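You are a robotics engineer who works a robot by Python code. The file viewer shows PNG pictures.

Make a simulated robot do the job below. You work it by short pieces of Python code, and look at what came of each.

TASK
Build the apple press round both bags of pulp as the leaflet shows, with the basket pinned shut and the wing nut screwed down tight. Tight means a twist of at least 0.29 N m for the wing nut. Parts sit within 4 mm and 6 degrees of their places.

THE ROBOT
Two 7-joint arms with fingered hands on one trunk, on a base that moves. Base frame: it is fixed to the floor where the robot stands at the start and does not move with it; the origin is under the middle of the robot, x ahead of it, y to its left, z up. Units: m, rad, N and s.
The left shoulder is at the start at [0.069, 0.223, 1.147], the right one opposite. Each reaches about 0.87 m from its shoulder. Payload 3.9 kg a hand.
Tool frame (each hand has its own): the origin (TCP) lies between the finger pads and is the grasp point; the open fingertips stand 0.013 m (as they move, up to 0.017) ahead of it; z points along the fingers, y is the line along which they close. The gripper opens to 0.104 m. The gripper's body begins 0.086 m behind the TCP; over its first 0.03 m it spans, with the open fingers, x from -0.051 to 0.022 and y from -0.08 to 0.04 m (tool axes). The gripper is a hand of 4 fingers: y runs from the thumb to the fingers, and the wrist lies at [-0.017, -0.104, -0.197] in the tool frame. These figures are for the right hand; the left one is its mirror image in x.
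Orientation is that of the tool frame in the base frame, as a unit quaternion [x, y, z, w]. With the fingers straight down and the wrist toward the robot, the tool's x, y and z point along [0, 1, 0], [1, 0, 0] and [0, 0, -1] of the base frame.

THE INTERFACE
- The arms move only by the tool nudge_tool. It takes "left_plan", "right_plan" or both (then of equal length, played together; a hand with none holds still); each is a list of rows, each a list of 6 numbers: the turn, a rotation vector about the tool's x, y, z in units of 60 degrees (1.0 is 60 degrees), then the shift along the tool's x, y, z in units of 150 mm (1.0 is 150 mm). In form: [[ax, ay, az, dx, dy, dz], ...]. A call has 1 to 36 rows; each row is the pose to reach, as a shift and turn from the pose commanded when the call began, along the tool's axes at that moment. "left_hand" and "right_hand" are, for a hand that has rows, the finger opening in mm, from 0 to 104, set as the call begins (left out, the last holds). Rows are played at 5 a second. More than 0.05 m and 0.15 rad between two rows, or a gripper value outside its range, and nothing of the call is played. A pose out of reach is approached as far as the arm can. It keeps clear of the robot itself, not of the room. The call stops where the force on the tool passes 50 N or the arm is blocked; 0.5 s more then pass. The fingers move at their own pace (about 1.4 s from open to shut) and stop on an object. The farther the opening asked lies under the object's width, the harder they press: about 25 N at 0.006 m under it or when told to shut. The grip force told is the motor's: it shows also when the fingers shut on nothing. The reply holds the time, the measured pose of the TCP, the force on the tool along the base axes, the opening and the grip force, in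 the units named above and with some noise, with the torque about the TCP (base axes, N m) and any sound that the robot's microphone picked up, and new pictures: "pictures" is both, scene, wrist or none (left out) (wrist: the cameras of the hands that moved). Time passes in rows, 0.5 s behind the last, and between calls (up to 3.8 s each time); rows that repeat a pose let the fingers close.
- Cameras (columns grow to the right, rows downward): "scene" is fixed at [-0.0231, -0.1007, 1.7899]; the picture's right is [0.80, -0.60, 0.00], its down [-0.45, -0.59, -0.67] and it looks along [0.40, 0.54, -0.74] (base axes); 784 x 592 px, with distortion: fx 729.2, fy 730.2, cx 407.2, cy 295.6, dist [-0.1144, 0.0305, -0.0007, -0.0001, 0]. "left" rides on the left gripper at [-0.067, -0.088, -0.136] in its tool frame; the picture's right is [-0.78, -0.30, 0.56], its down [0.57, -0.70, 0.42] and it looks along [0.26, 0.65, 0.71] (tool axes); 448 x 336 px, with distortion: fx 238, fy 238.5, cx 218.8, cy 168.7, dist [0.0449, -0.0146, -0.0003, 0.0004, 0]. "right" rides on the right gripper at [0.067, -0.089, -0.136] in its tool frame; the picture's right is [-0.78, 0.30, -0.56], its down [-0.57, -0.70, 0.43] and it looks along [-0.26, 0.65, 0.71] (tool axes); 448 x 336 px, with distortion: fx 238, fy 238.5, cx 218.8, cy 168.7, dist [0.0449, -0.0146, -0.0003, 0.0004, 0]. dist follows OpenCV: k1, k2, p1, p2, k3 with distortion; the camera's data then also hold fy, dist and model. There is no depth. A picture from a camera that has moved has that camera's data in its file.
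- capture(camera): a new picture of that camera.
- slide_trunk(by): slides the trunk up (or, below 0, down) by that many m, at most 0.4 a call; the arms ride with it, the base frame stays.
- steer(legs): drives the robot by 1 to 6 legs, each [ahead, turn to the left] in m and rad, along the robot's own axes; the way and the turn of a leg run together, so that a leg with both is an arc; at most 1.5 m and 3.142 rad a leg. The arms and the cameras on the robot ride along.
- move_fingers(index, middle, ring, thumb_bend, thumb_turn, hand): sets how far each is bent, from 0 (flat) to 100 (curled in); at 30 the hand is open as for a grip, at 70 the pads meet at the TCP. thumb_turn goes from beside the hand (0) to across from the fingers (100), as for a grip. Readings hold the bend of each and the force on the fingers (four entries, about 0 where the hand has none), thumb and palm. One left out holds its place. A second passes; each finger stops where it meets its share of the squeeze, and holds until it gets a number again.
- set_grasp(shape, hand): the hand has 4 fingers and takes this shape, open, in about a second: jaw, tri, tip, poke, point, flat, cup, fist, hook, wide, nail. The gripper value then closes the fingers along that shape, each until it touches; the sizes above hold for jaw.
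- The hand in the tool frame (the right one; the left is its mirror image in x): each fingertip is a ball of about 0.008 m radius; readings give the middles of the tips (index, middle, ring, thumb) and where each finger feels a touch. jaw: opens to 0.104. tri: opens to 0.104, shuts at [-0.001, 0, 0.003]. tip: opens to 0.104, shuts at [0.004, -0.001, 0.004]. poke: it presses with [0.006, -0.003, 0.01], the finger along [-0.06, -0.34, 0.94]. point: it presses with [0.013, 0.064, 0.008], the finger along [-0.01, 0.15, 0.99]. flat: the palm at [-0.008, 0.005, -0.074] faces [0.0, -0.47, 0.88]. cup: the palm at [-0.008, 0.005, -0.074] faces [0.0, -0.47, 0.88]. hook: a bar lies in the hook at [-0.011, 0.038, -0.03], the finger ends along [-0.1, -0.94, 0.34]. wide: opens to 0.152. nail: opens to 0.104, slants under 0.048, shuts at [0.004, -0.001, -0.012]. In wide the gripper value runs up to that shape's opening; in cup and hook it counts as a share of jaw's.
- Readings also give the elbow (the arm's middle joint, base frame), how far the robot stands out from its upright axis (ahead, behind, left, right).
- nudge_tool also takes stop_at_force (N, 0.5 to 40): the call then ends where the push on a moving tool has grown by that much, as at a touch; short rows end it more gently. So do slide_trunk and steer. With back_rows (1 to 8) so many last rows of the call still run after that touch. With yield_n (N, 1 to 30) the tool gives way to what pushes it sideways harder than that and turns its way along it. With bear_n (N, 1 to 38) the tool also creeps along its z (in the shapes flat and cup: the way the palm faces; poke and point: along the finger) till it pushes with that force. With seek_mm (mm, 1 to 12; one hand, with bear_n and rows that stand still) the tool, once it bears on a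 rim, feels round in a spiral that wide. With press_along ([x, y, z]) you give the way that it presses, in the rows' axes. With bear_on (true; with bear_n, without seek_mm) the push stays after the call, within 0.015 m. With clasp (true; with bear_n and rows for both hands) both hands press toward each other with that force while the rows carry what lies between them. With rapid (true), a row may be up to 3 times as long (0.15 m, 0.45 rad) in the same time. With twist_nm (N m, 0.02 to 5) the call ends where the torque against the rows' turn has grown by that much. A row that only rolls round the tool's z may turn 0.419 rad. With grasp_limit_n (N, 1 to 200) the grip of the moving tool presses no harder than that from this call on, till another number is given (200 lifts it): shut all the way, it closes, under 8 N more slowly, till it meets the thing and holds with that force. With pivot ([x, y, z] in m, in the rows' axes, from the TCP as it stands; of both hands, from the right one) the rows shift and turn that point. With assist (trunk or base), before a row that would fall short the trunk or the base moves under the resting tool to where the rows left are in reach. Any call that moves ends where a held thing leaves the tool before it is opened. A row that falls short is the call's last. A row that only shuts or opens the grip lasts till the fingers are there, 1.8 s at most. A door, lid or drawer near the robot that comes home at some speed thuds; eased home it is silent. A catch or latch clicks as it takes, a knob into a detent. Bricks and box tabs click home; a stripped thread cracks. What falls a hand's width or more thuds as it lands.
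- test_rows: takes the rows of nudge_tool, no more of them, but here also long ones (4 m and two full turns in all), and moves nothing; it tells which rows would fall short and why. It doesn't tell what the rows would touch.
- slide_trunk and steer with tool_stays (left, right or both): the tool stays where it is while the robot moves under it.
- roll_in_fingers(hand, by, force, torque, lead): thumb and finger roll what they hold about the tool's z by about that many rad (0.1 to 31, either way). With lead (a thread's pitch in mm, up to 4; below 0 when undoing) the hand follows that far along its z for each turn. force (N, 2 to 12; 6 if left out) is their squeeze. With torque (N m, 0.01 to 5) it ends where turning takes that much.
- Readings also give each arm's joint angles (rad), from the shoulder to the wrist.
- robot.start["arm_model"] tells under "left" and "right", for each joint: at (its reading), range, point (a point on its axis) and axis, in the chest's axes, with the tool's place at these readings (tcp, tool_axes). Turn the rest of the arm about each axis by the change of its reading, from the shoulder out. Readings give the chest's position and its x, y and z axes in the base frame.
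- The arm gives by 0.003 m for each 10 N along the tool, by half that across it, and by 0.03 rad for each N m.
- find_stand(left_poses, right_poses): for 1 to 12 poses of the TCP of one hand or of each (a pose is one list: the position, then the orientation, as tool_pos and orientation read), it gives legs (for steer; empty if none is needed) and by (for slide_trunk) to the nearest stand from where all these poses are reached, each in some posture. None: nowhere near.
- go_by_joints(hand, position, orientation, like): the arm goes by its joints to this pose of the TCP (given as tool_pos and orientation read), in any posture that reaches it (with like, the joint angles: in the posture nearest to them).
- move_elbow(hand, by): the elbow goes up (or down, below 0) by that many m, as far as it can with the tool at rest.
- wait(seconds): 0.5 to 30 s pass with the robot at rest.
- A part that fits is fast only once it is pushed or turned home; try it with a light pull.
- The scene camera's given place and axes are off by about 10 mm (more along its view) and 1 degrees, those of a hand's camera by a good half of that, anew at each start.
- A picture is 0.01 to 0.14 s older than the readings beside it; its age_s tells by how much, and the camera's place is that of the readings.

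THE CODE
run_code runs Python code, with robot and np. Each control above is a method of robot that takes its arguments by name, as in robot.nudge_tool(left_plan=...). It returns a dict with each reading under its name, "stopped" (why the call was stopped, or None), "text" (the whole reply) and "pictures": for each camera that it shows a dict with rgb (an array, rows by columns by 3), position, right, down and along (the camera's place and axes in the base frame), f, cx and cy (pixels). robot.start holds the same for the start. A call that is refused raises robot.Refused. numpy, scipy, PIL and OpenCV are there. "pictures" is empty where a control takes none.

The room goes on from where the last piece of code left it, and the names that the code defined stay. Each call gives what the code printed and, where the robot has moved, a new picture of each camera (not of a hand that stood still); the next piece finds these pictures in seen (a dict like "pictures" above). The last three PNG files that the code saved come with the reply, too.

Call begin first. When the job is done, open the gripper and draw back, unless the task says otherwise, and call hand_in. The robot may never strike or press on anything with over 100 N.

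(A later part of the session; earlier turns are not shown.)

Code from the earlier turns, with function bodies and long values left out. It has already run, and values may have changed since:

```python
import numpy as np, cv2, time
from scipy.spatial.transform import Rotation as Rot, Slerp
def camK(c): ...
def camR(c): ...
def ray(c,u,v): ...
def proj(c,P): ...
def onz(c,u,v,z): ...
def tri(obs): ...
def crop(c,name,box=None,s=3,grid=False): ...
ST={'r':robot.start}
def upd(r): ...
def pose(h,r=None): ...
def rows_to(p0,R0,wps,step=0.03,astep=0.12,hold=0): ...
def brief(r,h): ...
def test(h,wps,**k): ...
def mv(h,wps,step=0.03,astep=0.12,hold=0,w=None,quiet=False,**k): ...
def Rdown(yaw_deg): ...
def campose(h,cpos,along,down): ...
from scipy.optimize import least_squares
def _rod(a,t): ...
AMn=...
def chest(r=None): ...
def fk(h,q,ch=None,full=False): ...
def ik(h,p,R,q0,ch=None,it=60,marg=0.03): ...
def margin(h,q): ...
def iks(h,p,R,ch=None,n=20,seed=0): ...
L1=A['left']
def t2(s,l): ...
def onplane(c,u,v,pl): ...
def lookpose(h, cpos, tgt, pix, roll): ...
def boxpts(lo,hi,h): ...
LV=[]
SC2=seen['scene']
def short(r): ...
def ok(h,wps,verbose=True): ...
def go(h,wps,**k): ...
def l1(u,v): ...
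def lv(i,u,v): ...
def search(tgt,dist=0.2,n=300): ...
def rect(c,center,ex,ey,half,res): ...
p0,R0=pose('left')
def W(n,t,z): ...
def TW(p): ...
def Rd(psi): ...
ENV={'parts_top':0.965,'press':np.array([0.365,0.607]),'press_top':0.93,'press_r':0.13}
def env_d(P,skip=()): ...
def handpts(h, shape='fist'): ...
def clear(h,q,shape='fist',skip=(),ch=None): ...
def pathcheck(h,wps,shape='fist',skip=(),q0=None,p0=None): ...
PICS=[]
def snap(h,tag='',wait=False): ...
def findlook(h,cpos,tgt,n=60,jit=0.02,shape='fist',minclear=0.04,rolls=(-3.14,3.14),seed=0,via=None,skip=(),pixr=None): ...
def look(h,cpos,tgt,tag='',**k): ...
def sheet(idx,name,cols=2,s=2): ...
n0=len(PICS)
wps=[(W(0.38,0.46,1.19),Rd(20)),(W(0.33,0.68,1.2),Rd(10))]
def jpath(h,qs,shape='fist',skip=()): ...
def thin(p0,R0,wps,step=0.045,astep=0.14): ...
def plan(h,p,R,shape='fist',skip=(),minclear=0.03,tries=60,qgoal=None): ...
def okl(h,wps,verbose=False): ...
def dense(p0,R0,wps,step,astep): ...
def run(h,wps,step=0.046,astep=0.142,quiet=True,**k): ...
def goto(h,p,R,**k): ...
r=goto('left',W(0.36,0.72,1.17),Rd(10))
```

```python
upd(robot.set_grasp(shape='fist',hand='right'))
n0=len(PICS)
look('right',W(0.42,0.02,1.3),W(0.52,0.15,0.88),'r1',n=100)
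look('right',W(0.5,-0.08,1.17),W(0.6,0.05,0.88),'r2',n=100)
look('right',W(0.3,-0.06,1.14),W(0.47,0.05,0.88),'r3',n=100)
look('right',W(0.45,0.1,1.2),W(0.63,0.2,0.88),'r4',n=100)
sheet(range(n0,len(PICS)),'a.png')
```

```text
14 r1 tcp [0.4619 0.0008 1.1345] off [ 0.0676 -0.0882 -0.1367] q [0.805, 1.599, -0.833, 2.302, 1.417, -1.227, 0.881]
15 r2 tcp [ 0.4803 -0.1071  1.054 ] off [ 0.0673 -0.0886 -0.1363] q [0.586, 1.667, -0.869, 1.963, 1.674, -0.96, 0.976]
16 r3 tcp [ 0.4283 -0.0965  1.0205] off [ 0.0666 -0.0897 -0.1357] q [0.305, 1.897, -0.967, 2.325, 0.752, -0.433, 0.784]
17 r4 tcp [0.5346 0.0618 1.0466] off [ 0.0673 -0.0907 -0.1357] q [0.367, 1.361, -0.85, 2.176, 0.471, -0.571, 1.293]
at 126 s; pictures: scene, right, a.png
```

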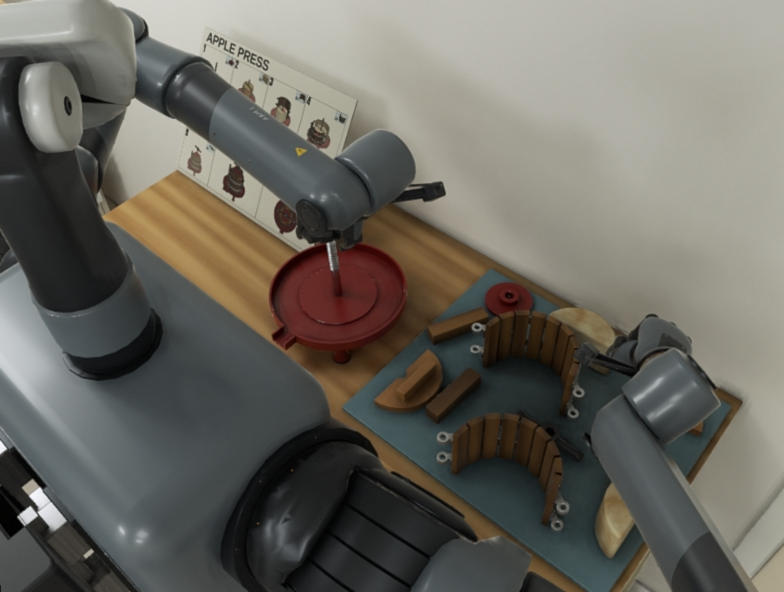

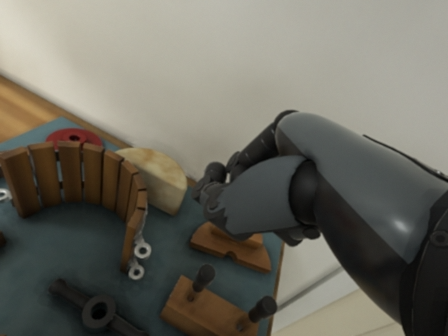

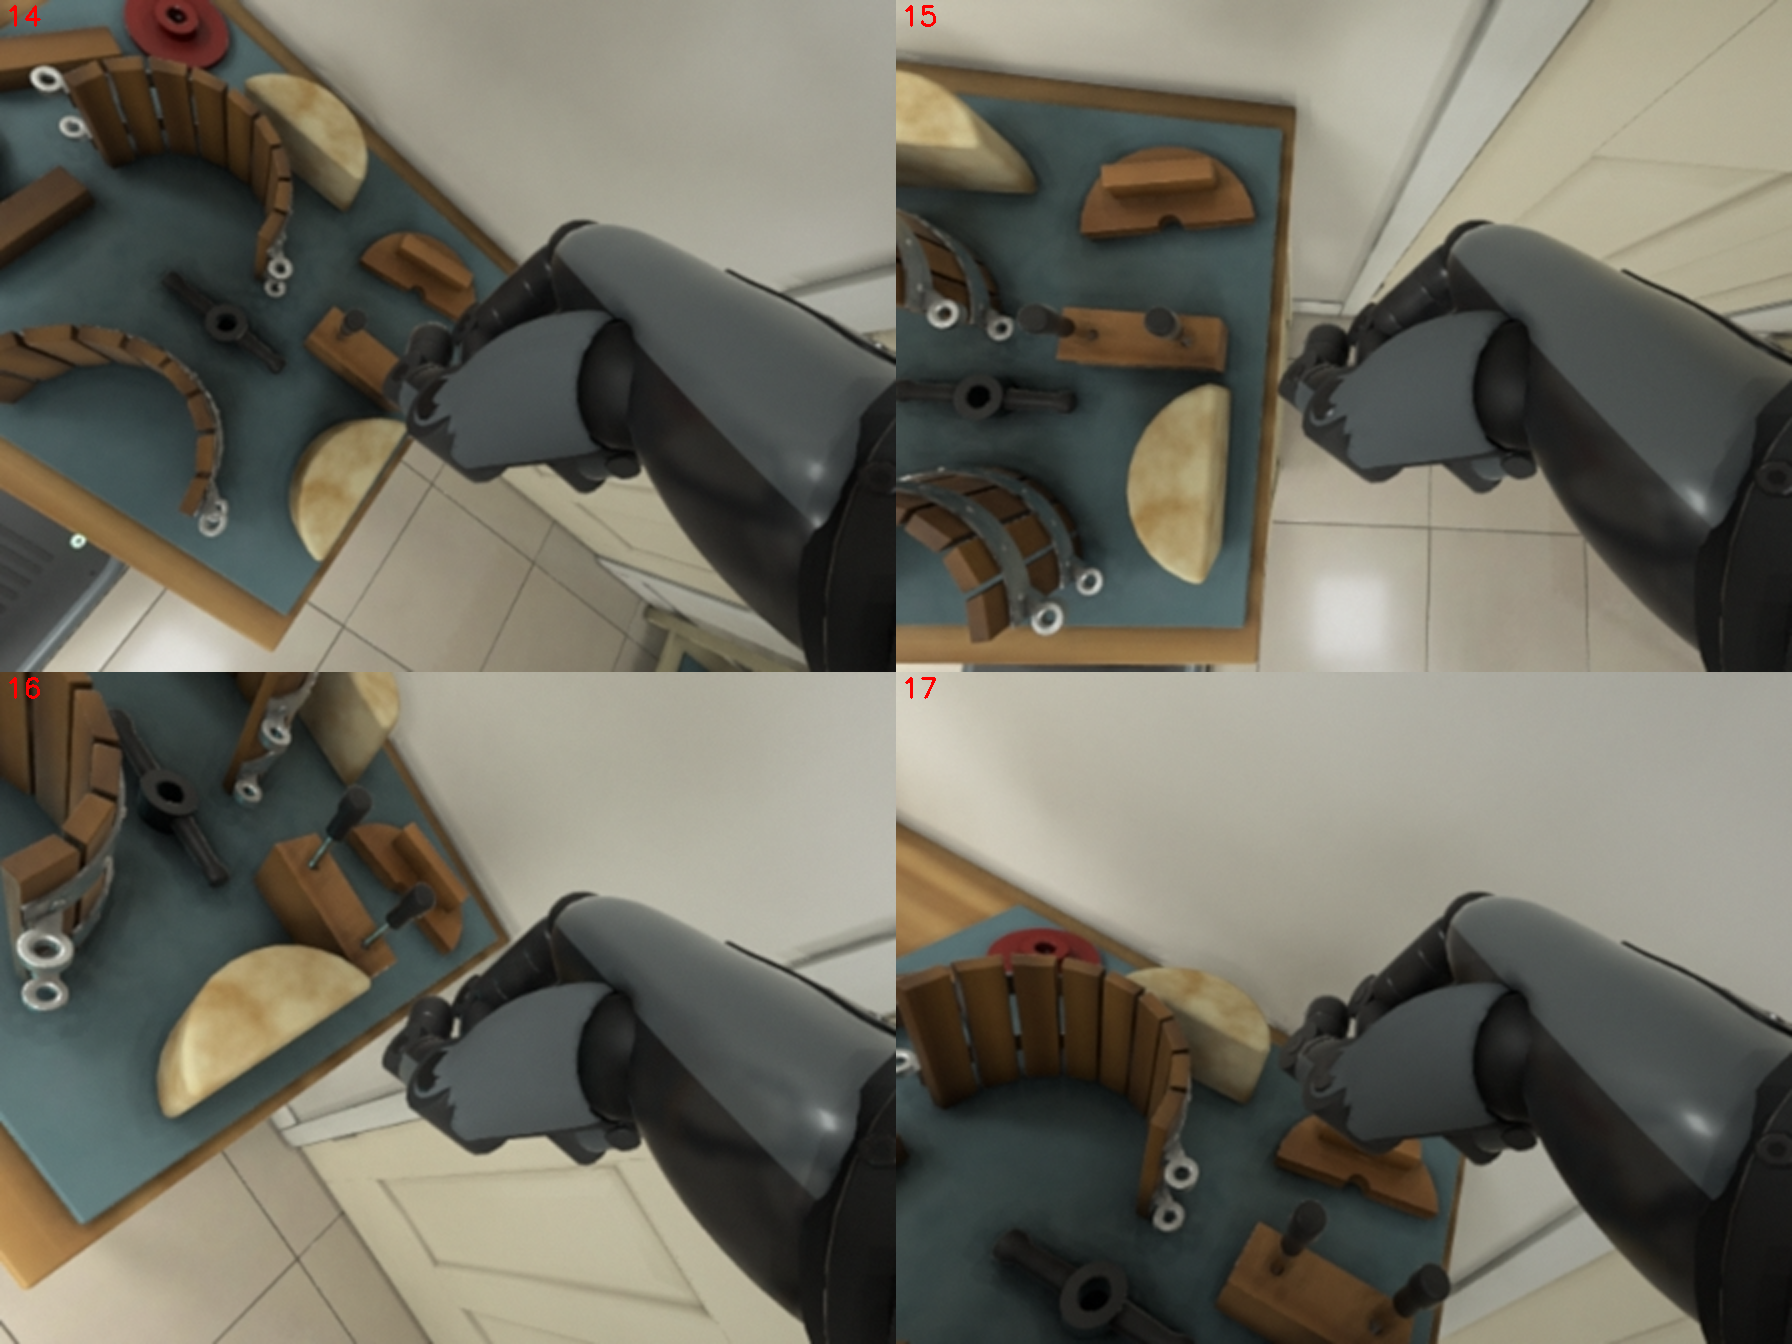

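```python
SC2['cam']='scene'
raw={9:((896,672),dict(ALu=(1566,789),ALl=(1579,846),fl=(1467,770),mBL=(1388,803),mFL=(1564,1211))),
10:((0,0),dict(ALu=(605,326),ALl=(587,335),ARl=(877,339),BLl=(719,627),fl=(540,149),mBL=(449,105),mFL=(432,596),nut=(857,411))),
11:((896,0),dict(ALu=(1313,254),ALl=(1336,286),ARu=(1600,117),ARl=(1578,172),BLu=(1616,504),BLl=(1584,498),fl=(1244,173),nut=(1602,238),mFL=(1313,624),mBL=(1171,182))),
12:((0,672),dict(ALl=(620,993),ALu=(611,1049),BLu=(391,1150),nut=(607,1166),mFL=(330,888))),
13:((896,672),dict(mFL=(1605,1256))),
8:((0,672),dict(mBL=(731,779))),
14:((0,0),dict(ALu=(46,79),ALl=(72,127),ARu=(280,267),ARl=(274,287),nut=(227,322),fl=(176,14),mFR=(287,614))),
15:((896,0),dict(ARu=(942,313),ARl=(1000,327),BRu=(1047,618),BRl=(1089,581),nut=(978,397),mBR=(1283,129),mFR=(1244,628))),
16:((0,672),dict(ARu=(276,733),ARl=(248,790),BRu=(44,948),BRl=(44,994),nut=(169,791),mFR=(85,1224))),
17:((896,672),dict(ARu=(1181,1172),ARl=(1168,1216),nut=(1094,1294),mBL=(1020,906)))}
OBS=[]
for i,(o,d) in raw.items():
    for k,(u,v) in d.items(): OBS.append((PICS[i],k,(u-o[0])/2-.25,(v-o[1])/2-.25,i))
for k,(u,v) in dict(ALu=(587,310),ALl=(581,397),ARu=(995,570),ARl=(972,653),BLu=(452,749),BLl=(450,829),BRu=(932,1029),BRl=(910,1100),fl=(715,182),mFL=(52,630),mBL=(645,74),mBR=(1606,625)).items(): OBS.append((SC2,k,330+u/4-.375,250+v/4-.375,'s'))
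for i,u,v in [(6,678,325),(7,1593-896,421),(8,678,1091-672),(13,1517-896,974-672)]: OBS.append((PICS[i],'spb',u/2-.25,v/2-.25,i))
CAL={k:np.zeros(6) for k in('left','right','scene')}
def cal(c,d=None):
    d=CAL[c['cam']] if d is None else d
    R=camR(c);R=Rot.from_matrix(R).as_matrix();R2=R@Rot.from_rotvec(d[3:]).as_matrix()
    o=dict(c);o['position']=np.array(c['position'])+R@d[:3];o['right'],o['down'],o['along']=R2.T;return o
def BA(OBS,verbose=True,fix=()):
    names=sorted({o[1] for o in OBS});names=[n for n in names if sum(o[1]==n for o in OBS)>1];OBS=[o for o in OBS if o[1] in names]
    X0=np.array([tri([(cal(o[0]),o[2],o[3]) for o in OBS if o[1]==n])[0] for n in names])
    cams=['left','right','scene'];G={}
    for o in OBS:G.setdefault(id(o[0]),[]).append(o)
    G=[(g[0][0],np.array([names.index(o[1]) for o in g]),np.array([o[2:4] for o in g]),g) for g in G.values()]
    sig=np.array([[.005]*3+[.009]*3,[.005]*3+[.009]*3,[.012]*3+[.018]*3]).ravel()
    def f(x):
        D=x[:18].reshape(3,6);X=x[18:].reshape(-1,3)
        return np.concatenate([(proj(cal(c,D[cams.index(c['cam'])]),X[ix])-uv).ravel()/0.4 for c,ix,uv,g in G]+[x[:18]/sig])
    s=least_squares(f,np.r_[np.concatenate([CAL[k] for k in cams]),X0.ravel()],loss='soft_l1',x_scale=0.001)
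    cov=np.linalg.inv(s.jac.T@s.jac);sd=np.sqrt(np.diag(cov))
    for i,k in enumerate(cams):CAL[k]=s.x[6*i:6*i+6];print(k,CAL[k],'+-',sd[6*i:6*i+6])
    X=dict(zip(names,s.x[18:].reshape(-1,3)))
    for c,ix,uv,g in G:
        e=proj(cal(c),s.x[18:].reshape(-1,3)[ix])-uv
        if verbose:print(g[0][4],'mean',e.mean(0).round(2),'rms',np.sqrt((e**2).mean()).round(2),[(o[1],ee.round(1)) for o,ee in zip(g,e) if np.abs(ee).max()>1])
    return X
X=BA(OBS)
for k,v in X.items():print(k,TW(v))
```

```text
left [ 0.0009  0.0042 -0.0099  0.0015 -0.003  -0.0019] +- [0.0008 0.0008 0.0006 0.0024 0.0025 0.0014]
right [ 0.0049 -0.0026 -0.0099 -0.0086  0.0019 -0.0069] +- [0.0008 0.001  0.0007 0.0026 0.0027 0.0012]
scene [ 0.0058  0.0037 -0.0194 -0.0047 -0.0198  0.021 ] +- [0.0038 0.0035 0.0019 0.0031 0.0033 0.0026]
9 mean [-0.11  0.1 ] rms 0.31 []
10 mean [-0.03 -0.34] rms 0.41 [('mFL', array([ 0.1, -1.3]))]
11 mean [0.08 0.09] rms 0.28 []
12 mean [0.16 0.19] rms 0.45 [('nut', array([0.7, 1.2]))]
13 mean [-0.92  1.43] rms 1.44 [('mFL', array([-0.3,  2.4])), ('spb', array([-1.5,  0.5]))]
8 mean [-0.98 -0.41] rms 1.32 [('spb', array([-2.5, -0.3]))]
14 mean [-0.14  0.49] rms 0.54 [('mFR', array([0.2, 1.2]))]
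15 mean [ 0.02 -0.03] rms 0.26 []
16 mean [ 0.05 -0.19] rms 0.26 []
17 mean [ 0.16 -0.39] rms 0.58 [('mBL', array([ 0.7, -1.5]))]
s mean [-0.02  0.01] rms 0.17 []
6 mean [-0.07 -0.61] rms 0.43 []
7 mean [0.67 1.75] rms 1.33 [('spb', array([0.7, 1.8]))]
ALl [0.5237 0.2853 0.9065]
ALu [0.5236 0.2851 0.9598]
ARl [0.5274 0.1077 0.8958]
ARu [0.5279 0.1079 0.9483]
BLl [0.3457 0.2058 0.9054]
BLu [0.3455 0.2052 0.9592]
BRl [0.3674 0.0285 0.8949]
BRu [0.3676 0.0287 0.9481]
fl [0.6609 0.3184 0.8898]
mBL [0.709  0.3905 0.8688]
mBR [ 0.716  -0.0684  0.8599]
mFL [0.3304 0.3882 0.8689]
mFR [ 0.3312 -0.0712  0.8699]
nut [0.4803 0.1168 0.8912]
spb [0.466  0.5249 0.9135]
at 126 s; pictures: none, as the robot has not moved
```

```python
for c in LV+[L1]: c['cam']='left'
views=LV+[L1,PICS[6],PICS[7],PICS[13],SC2]
X_=[tri([(cal(c),u,v) for c,u,v in o])[0] for o in [[l1(1062,516),lv(0,708,865),lv(1,602,180)],[l1(916,330),lv(0,470,303),lv(1,182,48)],[l1(908,622),lv(0,292,1056),lv(1,420,622)],[l1(870,765),lv(1,476,1020)],[l1(1035,755),lv(1,828,786)],[l1(762,309),lv(0,170,220)],[l1(1114,355),lv(0,942,432)]]]
X_=np.array(X_);mu=X_.mean(0);n=np.linalg.svd(X_-mu)[2][2];n*=-np.sign(n[0]);LF=(mu,n)
ex=np.cross([0,0,1.],n);ex/=np.linalg.norm(ex);ey=np.cross(ex,n)
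res=0.0005;gx=np.arange(-0.26,0.18,res);gy=np.arange(-0.16,0.17,res)
PG=mu+gx[None,:,None]*ex+gy[:,None,None]*ey
fistmask=np.zeros((336,448),np.uint8);cv2.fillPoly(fistmask,[np.array([[0,150],[100,105],[150,96],[215,150],[250,180],[240,215],[200,240],[110,245],[25,336],[0,336]])],1)
jawmask=fistmask.copy();cv2.fillPoly(jawmask,[np.array([[130,100],[225,140],[270,290],[255,320],[150,270]])],1)
RI=[]
for c in views:
    cc=cal(c);uv=proj(cc,PG.reshape(-1,3)).reshape(*PG.shape[:2],2).astype(np.float32)
    Q=(PG-cc['position'])@camR(cc);valid=(Q[...,2]>0.03)&(np.hypot(Q[...,0],Q[...,1])<1.25*Q[...,2])
    g=cv2.remap(cv2.cvtColor(c['rgb'],cv2.COLOR_RGB2GRAY),uv[...,0],uv[...,1],cv2.INTER_CUBIC)
    m=np.ones(c['rgb'].shape[:2],np.uint8) if c['cam']=='scene' else 1-(jawmask if c is L1 else fistmask)
    m=cv2.remap(m,uv[...,0],uv[...,1],cv2.INTER_NEAREST)*valid
    sc=np.linalg.norm(np.gradient(uv,axis=1),axis=2);sc=np.minimum(sc,np.linalg.norm(np.gradient(uv,axis=0),axis=2))
    RI.append((cv2.GaussianBlur(g,(0,0),1.5).astype(np.float32),cv2.erode(m.astype(np.uint8),np.ones((57,57),np.uint8),borderValue=0),sc))
best=np.argmax([m*sc for g,m,sc in RI],axis=0);OB2=[];taken=[]
for i,(g,m,sc) in enumerate(RI):
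    pts=cv2.goodFeaturesToTrack(g,40,0.05,35,mask=((best==i)&(m>0)).astype(np.uint8),blockSize=15)
    if pts is None: continue
    for x,y in pts[:,0].astype(int):
        if not(-0.24<gx[x]<0.165 and -0.15<gy[y]<0.15): continue
        T=g[y-20:y+21,x-20:x+21];ob=[]
        for j,(g2,m2,sc2) in enumerate(RI):
            if not m2[y,x] or sc2[y,x]<0.15: continue
            M=cv2.matchTemplate(g2[y-28:y+29,x-28:x+29],T,cv2.TM_CCOEFF_NORMED);a,b=np.unravel_index(M.argmax(),M.shape)
            if M.max()<0.85 or min(a,b)<1 or max(a,b)>15: continue
            dy=a-8+0.5*(M[a-1,b]-M[a+1,b])/(M[a-1,b]-2*M[a,b]+M[a+1,b]);dx=b-8+0.5*(M[a,b-1]-M[a,b+1])/(M[a,b-1]-2*M[a,b]+M[a,b+1])
            u,v=proj(cal(views[j]),PG[y,x]+res*(dx*ex+dy*ey))[0];ob.append((views[j],'L%d_%d'%(x,y),u,v,'v%d'%j))
        if len(ob)>=3:OB2+=ob
print(len(OB2),len({o[1] for o in OB2}))
OBS=[o for o in OBS if o[1]!='spb']
X=BA(OBS+OB2)
for k,v in X.items():
    if k[0]!='L':print(k,TW(v))
```

```text
numpy/linalg/_linalg.py:2828: RuntimeWarning: overflow encountered in multiply
  s = (x.conj() * x).real
numpy/linalg/_linalg.py:2829: RuntimeWarning: overflow encountered in reduce
  return sqrt(add.reduce(s, axis=axis, keepdims=keepdims))
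400 89
left [ 0.      0.0033 -0.0103 -0.0007  0.0037 -0.0006] +- [0.0002 0.0002 0.0003 0.0004 0.0003 0.0004]
right [ 0.0046 -0.0011 -0.0101 -0.0074  0.0068 -0.0078] +- [0.0008 0.0009 0.0006 0.0024 0.0024 0.0012]
scene [ 0.0071 -0.0004 -0.0217 -0.0094 -0.0201  0.0213] +- [0.0017 0.0022 0.0014 0.0017 0.0014 0.0008]
9 mean [-0.36  0.17] rms 0.42 []
10 mean [-0.28 -0.35] rms 0.55 [('mFL', array([-0.1, -1.7]))]
11 mean [ 0.24 -0.14] rms 0.37 [('BLl', array([ 1.1, -0. ]))]
12 mean [-0.39  0.53] rms 0.66 [('nut', array([-0.5,  1.8]))]
13 mean [-1.06  2.21] rms 1.73 [('mFL', array([-1.1,  2.2]))]
8 mean [ 0.28 -0.52] rms 0.41 []
14 mean [-0.18  0.63] rms 0.67 [('ARu', array([-0.4,  1. ])), ('mFR', array([0.1, 1.6]))]
15 mean [ 0.03 -0.31] rms 0.39 []
16 mean [-0.11 -0.07] rms 0.22 []
17 mean [ 0.36 -0.14] rms 0.43 []
s mean [-0. -0.] rms 0.2 []
v0 mean [ 0.29 -0.12] rms 0.37 []
v2 mean [ 0.63 -0.04] rms 0.53 [('L360_364', array([ 1.3, -0.7])), ('L320_355', array([ 1.4, -0.8]))]
v8 mean [ 0.09 -0.02] rms 0.16 []
v1 mean [-0.27  0.01] rms 0.24 []
v7 mean [ 0.05 -0.19] rms 0.24 []
v10 mean [-0.13  0.25] rms 0.29 []
v3 mean [-0.08  0.72] rms 0.6 [('L237_44', array([0., 1.])), ('L441_118', array([-0.1,  1.2])), ('L290_50', array([-0. ,  1.2])), ('L494_177', array([-0.1,  1.3])), ('L268_79', array([-0. ,  1.3])), ('L129_425', array([-0.2,  1.1])), ('L274_413', array([-0.2,  1.1])), ('L280_361', array([-0.2,  1.1]))]
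v9 mean [0.12 0.51] rms 0.39 []
v6 mean [-0.84  0.26] rms 0.75 [('L334_253', array([-1. ,  0.1])), ('L372_227', array([-1.1,  0. ])), ('L308_586', array([-1.1,  0.2])), ('L339_465', array([-1.5,  0.2])), ('L393_483', array([-1.7,  0.2])), ('L316_427', array([-1.3,  0.6])), ('L371_297', array([-1.3,  0.5])), ('L415_527', array([-1.8,  0.1])), ('L341_327', array([-1.5,  0.4])), ('L360_364', array([-1.6,  0.4])), ('L419_443', array([-1.8,  0.6])), ('L364_407', array([-1.8,  0.5])), ('L320_355', array([-1.3,  0.3])), ('L333_586', array([-1.3,  0.1]))]
v4 mean [-0.22  0.02] rms 0.35 []
v5 mean [ 0.67 -0.66] rms 0.75 [('L233_293', array([ 1.1, -0.6])), ('L325_484', array([ 1.4, -0.8])), ('L172_223', array([ 1. , -0.6])), ('L280_361', array([ 0.9, -1. ])), ('L308_586', array([ 0.6, -1. ])), ('L393_483', array([ 0.3, -1. ])), ('L415_527', array([ 0.3, -1.2])), ('L313_523', array([ 1.4, -0.7])), ('L419_443', array([ 0.2, -1. ])), ('L364_407', array([ 0.2, -1. ])), ('L333_586', array([ 0.4, -1.2]))]
ALl [0.5243 0.2837 0.9048]
ALu [0.524  0.2837 0.9585]
ARl [0.5268 0.1057 0.8963]
ARu [0.5274 0.1062 0.9484]
BLl [0.3448 0.204  0.9057]
BLu [0.3451 0.2039 0.9582]
BRl [0.3672 0.0264 0.896 ]
BRu [0.3672 0.0267 0.9491]
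fl [0.6614 0.3169 0.8885]
mBL [0.7104 0.389  0.8658]
mBR [ 0.7135 -0.0706  0.8625]
mFL [0.3299 0.3874 0.8668]
mFR [ 0.3315 -0.0727  0.8723]
nut [0.4801 0.1148 0.8915]
at 126 s; pictures: none, as the robot has not moved
```

```python
ref=None
for i in range(7):
    rows=[[0,0,0,0,0,0]]*2 if i<3 else [[0,0,0,0,0,-0.03],[0,0,0,0,0,0],[0,0,0,0,0,0],[0,0,0,0,0,0]]
    r=upd(robot.nudge_tool(right_plan=rows,pictures='wrist'));c=r['pictures']['right']
    g=cv2.cvtColor(c['rgb'],cv2.COLOR_RGB2GRAY)[130:330,0:180].astype(np.float32)
    if ref is None: ref=g;c0=c;p0,R0=pose('right')
    _,M=cv2.findTransformECC(ref,g,np.eye(2,3,dtype=np.float32),cv2.MOTION_TRANSLATION)
    p,R=pose('right');Pt=X['ARu']
    print((p-p0)*1e3,(R*R0.inv()).as_rotvec()*1e3,'cam',(c['position']-c0['position'])*1e3,Rot.from_matrix(camR(c)@camR(c0).T).as_rotvec()*1e3,'img',M[:,2].round(2),'pred',(proj(c,Pt)-proj(c0,Pt))[0].round(2))
```

```text
[0. 0. 0.] [0. 0. 0.] cam [0. 0. 0.] [0. 0. 0.] img [-0.  0.] pred [0. 0.]
[-0.1 -0.1 -0.1] [0. 0. 0.] cam [ 0.  -0.1 -0.1] [-0.1459  0.2182 -0.0621] img [-0.06 -0.16] pred [-0.05 -0.2 ]
[-0.1 -0.2  0. ] [0. 0. 0.] cam [-0.1 -0.1 -0.1] [-0.1622  0.0671 -0.018 ] img [-0.06 -0.16] pred [ 0.01 -0.24]
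[-0.6 -1.3 -1. ] [0. 0. 0.] cam [ 0.1 -1.8  0. ] [-0.3546  0.7766  1.6259] img [-0.99 -1.48] pred [-1.14 -1.34]
[-0.6 -0.6 -1.8] [ 0.3181  0.16   -1.1303] cam [ 1.   1.2 -0.6] [-2.8113  1.678  -1.501 ] img [-0.24 -0.44] pred [-0.1   0.34]
[-0.3 -0.2 -0.9] [0. 0. 0.] cam [ 2.2  1.  -0.4] [-1.852   0.5101 -1.1558] img [-0.41  0.18] pred [-1.26  1.63]
[-1.2 -1.  -0.8] [-1.1295 -1.6113 -0.3179] cam [ 2.3 -0.9  1.2] [-2.3822  0.6873 -0.5175] img [-0.54 -0.18] pred [-2.95  1.05]
at 131 s; pictures: scene
```

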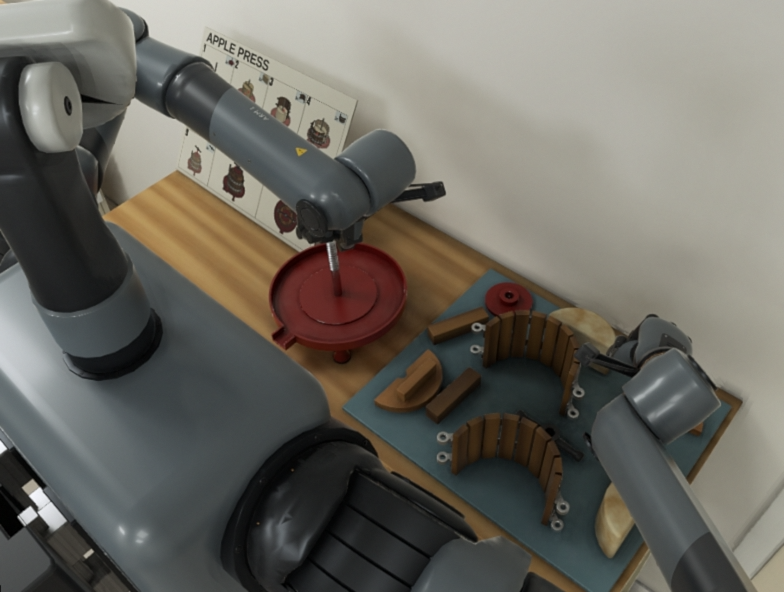

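```python
def chz(dz=0,dn=0,dt=0,dh=0):
    cp,cR=chest();return cp+W(dn,dt,dz),Rot.from_rotvec([0,0,np.radians(dh)]).as_matrix()@cR
QS={'left':[np.array(x) for x in([0.5,0.8,-0.6,2.0,0.9,-1.5,1.0],[-0.3,1.0,0.6,1.9,1.2,-1.3,0.2],[0.8,1.3,-0.8,1.6,1.4,-1.2,-1.0],[0.5,1,-0.5,1.5,-0.5,-1.2,0.0],[0.5,1,-0.5,1.5,1.5,-1.2,2.5],[0.5,1,-0.5,1.5,0,-1.2,-2.5])]}
QS['right']=QS['left']
def reach(h,p,R,ch=None,marg=0.08):
    for q0 in QS[h]:
        q,e=ik(h,p,R,q0,ch,it=40,marg=marg)
        if e<1e-3 and q[3]>0.35 and q[5]<0: return q
    return None
def yawmap(h,p,ch=None):
    return ''.join('#' if reach(h,p,Rd(a),ch) is not None else '.' for a in range(-180,180,20))
print(' '*28,'-180 ... 160 step 20 (index 9 = 0)')
for dz in(0,0.12):
  for h in('left','right'):
    for nm,p in dict(press1=W(.466,.525,0.99),press2=W(.466,.525,1.17),bag1=W(.67,.17,.92),bag2=W(.45,-.03,.92),baskA=W(.6,.19,.97),baskB=W(.43,.12,.97),pin=W(.56,0,.97),pl1=W(.43,.32,.89),pl2=W(.67,0,.89),fl=W(.66,.317,.88)).items():
        print('%4.2f %-6s %-15s'%(dz,h,nm),yawmap(h,p,chz(dz)))
```

```text
-180 ... 160 step 20 (index 9 = 0)
0.00 left   press1          ###############.##
0.00 left   press2          ###############.##
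0.00 left   bag1            ......#####.......
0.00 left   bag2            ....######........
0.00 left   baskA           ....#########.....
0.00 left   baskB           #############..###
0.00 left   pin             .....#####........
0.00 left   pl1             ##############.###
0.00 left   pl2             ..................
0.00 left   fl              ......#######.....
0.00 right  press1          ........########..
0.00 right  press2          .......#########..
0.00 right  bag1            ......########....
0.00 right  bag2            ##################
0.00 right  baskA           ...#############..
0.00 right  baskB           ####.#############
0.00 right  pin             ##################
0.00 right  pl1             ####..############
0.00 right  pl2             .....########.....
0.00 right  fl              ........#####.....
0.12 left   press1          ##################
0.12 left   press2          ##############..##
0.12 left   bag1            ..................
0.12 left   bag2            ......#...........
0.12 left   baskA           .....#######......
0.12 left   baskB           .############.....
0.12 left   pin             ..................
0.12 left   pl1             ##################
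0.12 left   pl2             ..................
0.12 left   fl              ........##........
0.12 right  press1          ..........####....
0.12 right  press2          ........########..
0.12 right  bag1            ........####......
0.12 right  bag2            ##################
0.12 right  baskA           .....##########...
0.12 right  baskB           ##################
0.12 right  pin             ..##############..
0.12 right  pl1             .....############.
0.12 right  pl2             .......####.......
0.12 right  fl              ..................
at 131 s; pictures: none, as the robot has not moved
```

```python
pk=W(0.36,0.75,1.12);qg=reach('left',pk,Rd(10));print(qg)
r=goto('left',pk,Rd(10),qgoal=qg);brief(r,'left');print(r['left_joint angles'],r['left_elbow'])
```

```text
[-0.7206  0.9272  0.7003  2.361   1.0285 -1.208   0.3219]
left t 136.6 pos [0.1968 0.8107 1.119 ] q [ 0.558  0.83   0.    -0.001] F [0.4, -0.1, 0.7] T [-0.03, -0.02, 0.02] w 0.0 g 0.1  
    ["left joints allow a turn about the tool's z of: [0.0, -2.269]"]
[0.829, 2.47, -1.548, 2.421, 1.08, -0.232, 0.86] [-0.1698, 0.6701, 1.5181]
at 137 s; pictures: scene, left
```

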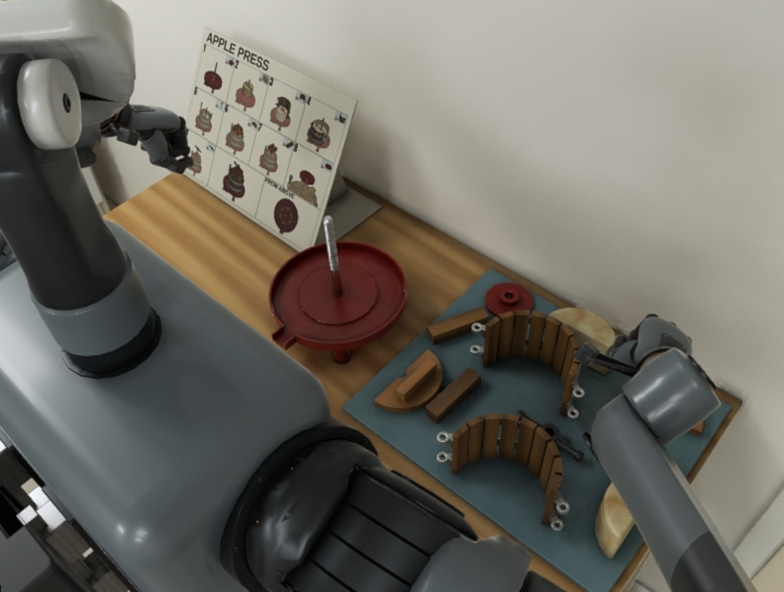

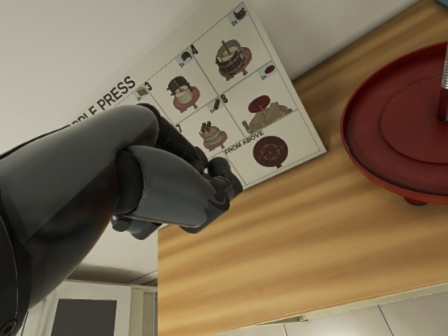

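```python
r=upd(robot.move_elbow(hand='left',by=-0.25));print(r['left_elbow'],r['left_joint angles'],r['stopped'])
snap('left','park',wait=True)
ENV['press']=W(0.466,0.525,0)[:2];ENV['parts_top']=0.985
n0=len(PICS)
look('right',W(0.40,0.2,1.2),W(0.6,0.3,0.88),'r5',n=100)
look('right',W(0.42,0.28,1.18),W(0.466,0.525,0.97),'r6',n=150)
look('right',W(0.56,0.3,1.22),W(0.45,0.45,0.92),'r7',n=150)
look('right',W(0.55,0.12,1.22),W(0.42,0.15,0.9),'r8',n=150)
sheet(range(n0,len(PICS)),'a.png')
```

```text
[-0.2287, 0.675, 1.4127] [1.653, 2.557, -2.117, 2.416, 1.157, -0.648, 0.51] None
19 r5 tcp [0.49   0.1621 1.0506] off [ 0.0671 -0.0905 -0.1366] q [0.335, 1.093, -0.915, 2.309, 0.14, -0.902, 1.454]
20 r6 tcp [0.4542 0.3641 1.04  ] off [ 0.0666 -0.089  -0.1359] q [0.648, 0.63, -1.087, 2.047, 0.59, -0.934, 1.372]
21 r7 tcp [0.4888 0.2781 1.0756] off [ 0.0672 -0.0886 -0.137 ] q [0.92, 0.67, -0.911, 1.831, 1.306, -1.468, 1.45]
22 r8 tcp [0.4659 0.048  1.0358] off [ 0.0653 -0.0898 -0.1357] q [0.799, 1.054, -0.892, 1.868, 1.41, -1.703, 1.279]
at 147 s; pictures: scene, right, a.png
```

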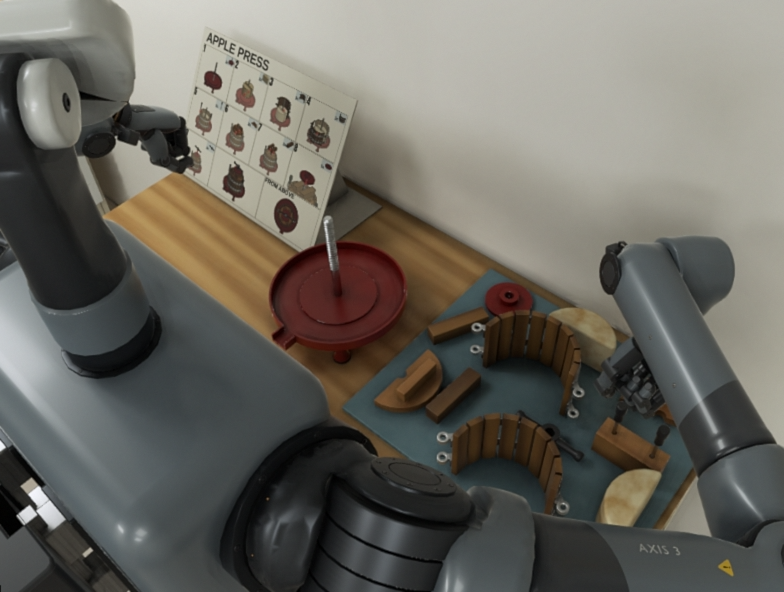

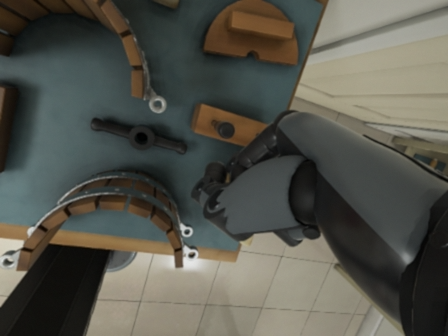

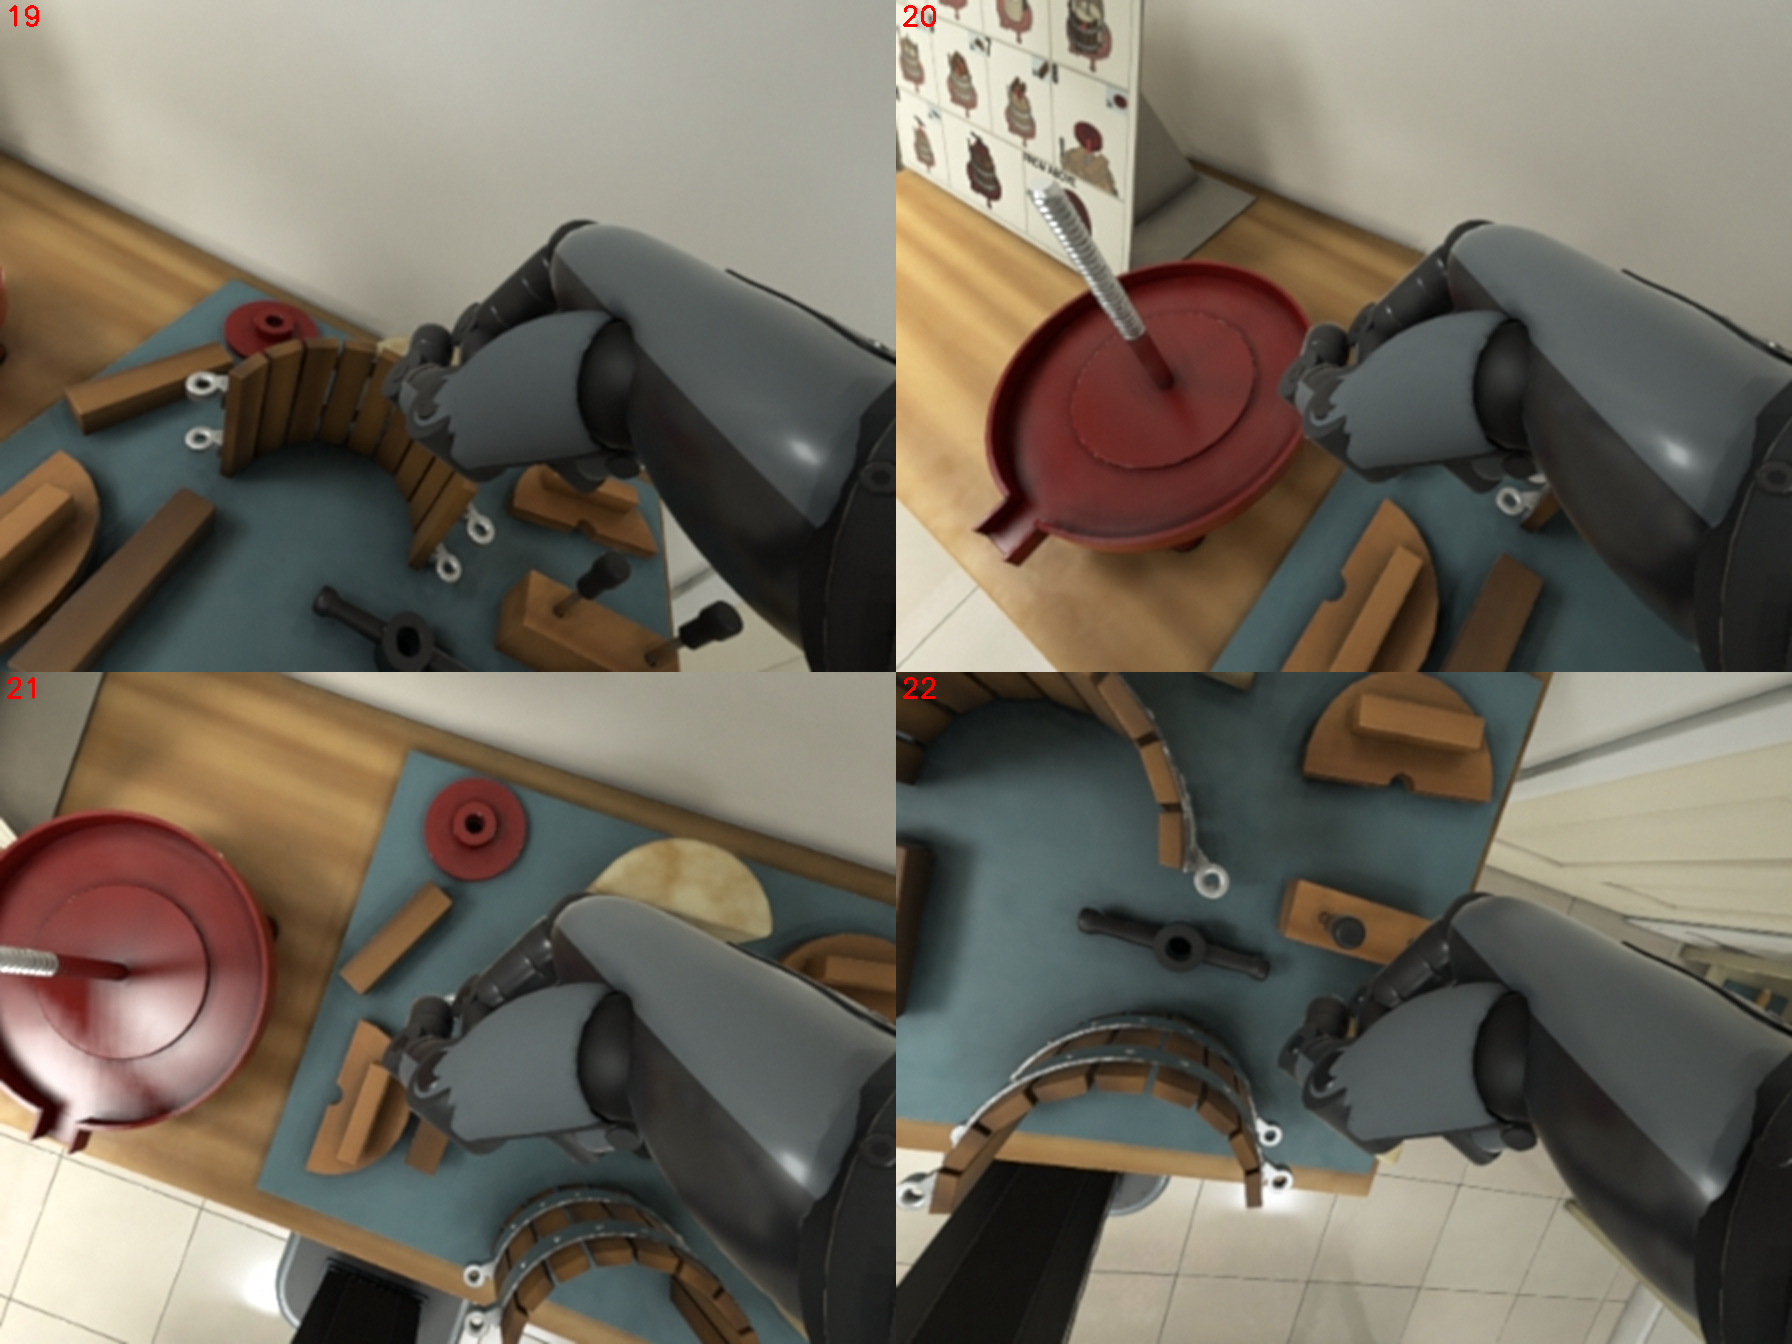

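```python
raw2={19:((0,0),dict(ALu=(203,383),ALl=(202,438),ARu=(480,528),ARl=(447,567),fl=(273,321),nut=(407,641),mBL=(235,279))),
20:((896,0),dict(ALl=(1512,501))),
21:((0,672),dict(fl=(474,823),mBL=(410,751),mFL=(257,1189),BLl=(479,1275),BLu=(479,1323))),
22:((896,672),dict(ARu=(1211,881),nut=(1179,945),BRl=(1268,1134),BRu=(1278,1180),BLu=(913,1194)))}
for i,(o,d) in raw2.items():
    for k,(u,v) in d.items(): OBS.append((PICS[i],k,(u-o[0])/2-.25,(v-o[1])/2-.25,i))
X=BA(OBS+OB2,verbose=False)
def T2(*obs):
    o=[]
    for i,u,v in obs:
        if i=='s': o.append((cal(SC2),330+u/4-.375,250+v/4-.375))
        else: o.append((cal(PICS[i]),(u%896)/2-.25,(v%672)/2-.25))
    p,e=tri(o);return TW(p).round(4),(e*1e3).round(1)
for k,v in X.items():
    if k[0]!='L':print(k,TW(v))
print('sp top',T2((6,662,45),(7,1443,148),(13,1366,884),(20,1047,195)))
print('sp base',T2((6,678,321),(7,1591,418),(8,674,1090),(13,1514,972),(20,1165,381),(21,121,972)))
print('spoutL',T2((7,1617,597),(9,1303,1270),(20,975,530),(21,32,1138)))
print('spoutR',T2((7,1760,562),(9,1355,1258),(20,1018,565),(21,80,1151)))
print('blk1 a',T2((10,515,220),(21,432,882),(12,793,866)));print('blk1 b',T2((10,544,229),(21,452,899),(12,772,913)));print('blk1 c',T2((21,340,975),(12,577,848),(19,65,392)));print('blk1 d',T2((21,360,994),(12,568,880),(19,79,414)))
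print('blk2 a',T2((10,597,376),(11,1367,318),('s',556,470),(19,184,488)));print('blk2 b',T2((10,634,376),(11,1399,307),('s',602,500),(19,215,505)));print('blk2 c',T2((10,627,525),(11,1453,446),('s',430,664)));print('blk2 d',T2((10,588,522),(11,1416,457),('s',386,630)))
print('pl1 a',T2((10,487,380),(9,1509,949),(20,1388,498),('s',393,398)));print('pl1 b',T2((10,481,559),(9,1597,1129),(11,1339,553),('s',181,603)))
print('cl1',T2((10,519,419),(9,1553,948),('s',399,432)),T2((10,541,419),(9,1578,940),('s',425,456)),T2((10,539,537),(9,1643,1052),('s',299,583)),T2((10,515,537),(9,1613,1063),('s',269,562)))
print('pl2',T2((15,1080,231),(22,1305,771),('s',1160,594)),T2((15,1255,215),(22,1491,799),('s',1488,728)))
print('cl2',T2((15,1101,164),(22,1361,694),('s',1269,511)),T2((15,1210,155),(22,1482,718),('s',1463,592)),T2((15,1214,178),(22,1480,746),('s',1451,622)))
print('bag1',T2((14,246,77),(17,1128,973),('s',877,257)),T2((14,358,178),(17,1262,1046),('s',1130,397),(21,768,938)))
print('bag2',T2((15,1210,385),(16,370,982),('s',1322,893)),T2((15,1200,583),(16,176,1113),('s',1152,1152)))
print('pin1',T2((15,1033,319),(16,357,800),(17,1309,1217),(19,614,567),(22,1347,931),('s',1168,622)),T2((15,1090,333),(16,314,866),(17,1279,1271),(19,560,612),('s',1139,734)))
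print('pin2',T2((15,1161,321),(16,420,896),(17,1432,1279),(19,727,620),('s',1336,718)),T2((15,1186,340),(16,366,944),(19,653,658),('s',1290,827)))
print('nut ends',T2((10,752,403),(11,1515,279),(19,320,597),(22,1082,917)),T2((11,1688,207),(15,1072,400),(22,1266,968),(16,219,879)))
print('A top',T2((11,1567,107),(17,1147,1122),('s',957,492)),'bot',T2((11,1541,203),(17,1138,1210),('s',922,655)))
```

```text
left [ 0.0002  0.0033 -0.01   -0.0009  0.0037 -0.0008] +- [0.0002 0.0002 0.0003 0.0004 0.0003 0.0004]
right [ 0.0035 -0.0006 -0.0097 -0.0064  0.0083 -0.0053] +- [0.0007 0.0007 0.0004 0.0019 0.002  0.001 ]
scene [ 0.0075  0.002  -0.0202 -0.0076 -0.0204  0.0213] +- [0.0017 0.0022 0.0013 0.0017 0.0014 0.0008]
ALl [0.5245 0.2836 0.9045]
ALu [0.524  0.2837 0.9582]
ARl [0.527  0.1061 0.8958]
ARu [0.5271 0.1063 0.9485]
BLl [0.345  0.2038 0.9051]
BLu [0.3451 0.2031 0.9571]
BRl [0.3674 0.0271 0.8947]
BRu [0.3674 0.0273 0.948 ]
fl [0.662  0.3171 0.8875]
mBL [0.7097 0.3888 0.866 ]
mBR [ 0.715  -0.0702  0.86  ]
mFL [0.3299 0.3871 0.8669]
mFR [ 0.3315 -0.072   0.8718]
nut [0.4803 0.1152 0.8909]
sp top (array([0.4666, 0.5224, 1.0774]), array([1.8, 0.9, 1.6, 3. ]))
sp base (array([0.4662, 0.5224, 0.9146]), array([0. , 2.2, 2.1, 2.7, 0.5, 2. ]))
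spoutL (array([0.3306, 0.5418, 0.911 ]), array([4.6, 4. , 1.6, 2.7]))
spoutR (array([0.3316, 0.5076, 0.9072]), array([0.9, 1. , 1.5, 2.4]))
blk1 a (array([0.6097, 0.3327, 0.8882]), array([1.4, 0.5, 1. ]))
blk1 b (array([0.6007, 0.3128, 0.8943]), array([1. , 1.1, 0.2]))
blk1 c (array([0.5177, 0.3727, 0.8951]), array([1.2, 1.8, 1.5]))
blk1 d (array([0.5093, 0.3552, 0.893 ]), array([0.6, 0.4, 0.9]))
blk2 a (array([0.4963, 0.2738, 0.8945]), array([0.9, 1. , 0.6, 0.5]))
blk2 b (array([0.4953, 0.2509, 0.8957]), array([1.6, 1.8, 0.8, 0.7]))
blk2 c (array([0.3972, 0.2557, 0.8953]), array([1.3, 1.3, 0.1]))
blk2 d (array([0.3984, 0.2794, 0.8943]), array([0.9, 1.1, 1.4]))
pl1 a (array([0.4899, 0.3494, 0.8856]), array([0.9, 1.5, 0.6, 1.5]))
pl1 b (array([0.3637, 0.3505, 0.8835]), array([0.6, 0.1, 0.4, 0.8]))
cl1 (array([0.4648, 0.3264, 0.9074]), array([1.2, 1.3, 0.5])) (array([0.4646, 0.3123, 0.9039]), array([0.7, 1.1, 1. ])) (array([0.3888, 0.3124, 0.9044]), array([0.7, 0.6, 0.8])) (array([0.3883, 0.3274, 0.9053]), array([1.5, 0.7, 1.4]))
pl2 (array([0.6024, 0.0682, 0.8839]), array([1.1, 0.4, 1.1])) (array([ 0.6291, -0.0559,  0.8817]), array([0.9, 0.8, 1. ]))
cl2 (array([0.6455, 0.0513, 0.9045]), array([0.8, 0.7, 0.7])) (array([ 0.662 , -0.0225,  0.9017]), array([1.7, 0.4, 1.4])) (array([ 0.6464, -0.0262,  0.9024]), array([0.5, 1.2, 0.8]))
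bag1 (array([0.6352, 0.2239, 0.9358]), array([1.1, 2.1, 2.7])) (array([0.6334, 0.1118, 0.941 ]), array([0.3, 2.4, 2.8, 1.8]))
bag2 (array([ 0.4955, -0.0443,  0.9368]), array([1.7, 1. , 1. ])) (array([ 0.379 , -0.0488,  0.9337]), array([2.1, 5.5, 3.7]))
pin1 (array([0.5236, 0.0418, 0.9796]), array([0.8, 0.5, 0.6, 1.1, 0.6, 1.5])) (array([0.5238, 0.0382, 0.9157]), array([2.2, 0.4, 0.5, 0.5, 1.3]))
pin2 (array([ 0.5266, -0.0205,  0.9798]), array([0.6, 1. , 1.4, 1.8, 0.8])) (array([ 0.5243, -0.0218,  0.9168]), array([1. , 0.5, 0.3, 1.4]))
nut ends (array([0.4821, 0.171 , 0.882 ]), array([0.2, 0.3, 0.4, 0.3])) (array([0.4798, 0.0591, 0.8829]), array([2.5, 1.2, 1.1, 0.8]))
A top (array([0.5294, 0.1293, 0.9714]), array([1.3, 1.6, 2.4])) bot (array([0.5298, 0.1265, 0.8714]), array([0.8, 1.5, 0.9]))
at 147 s; pictures: none, as the robot has not moved
```

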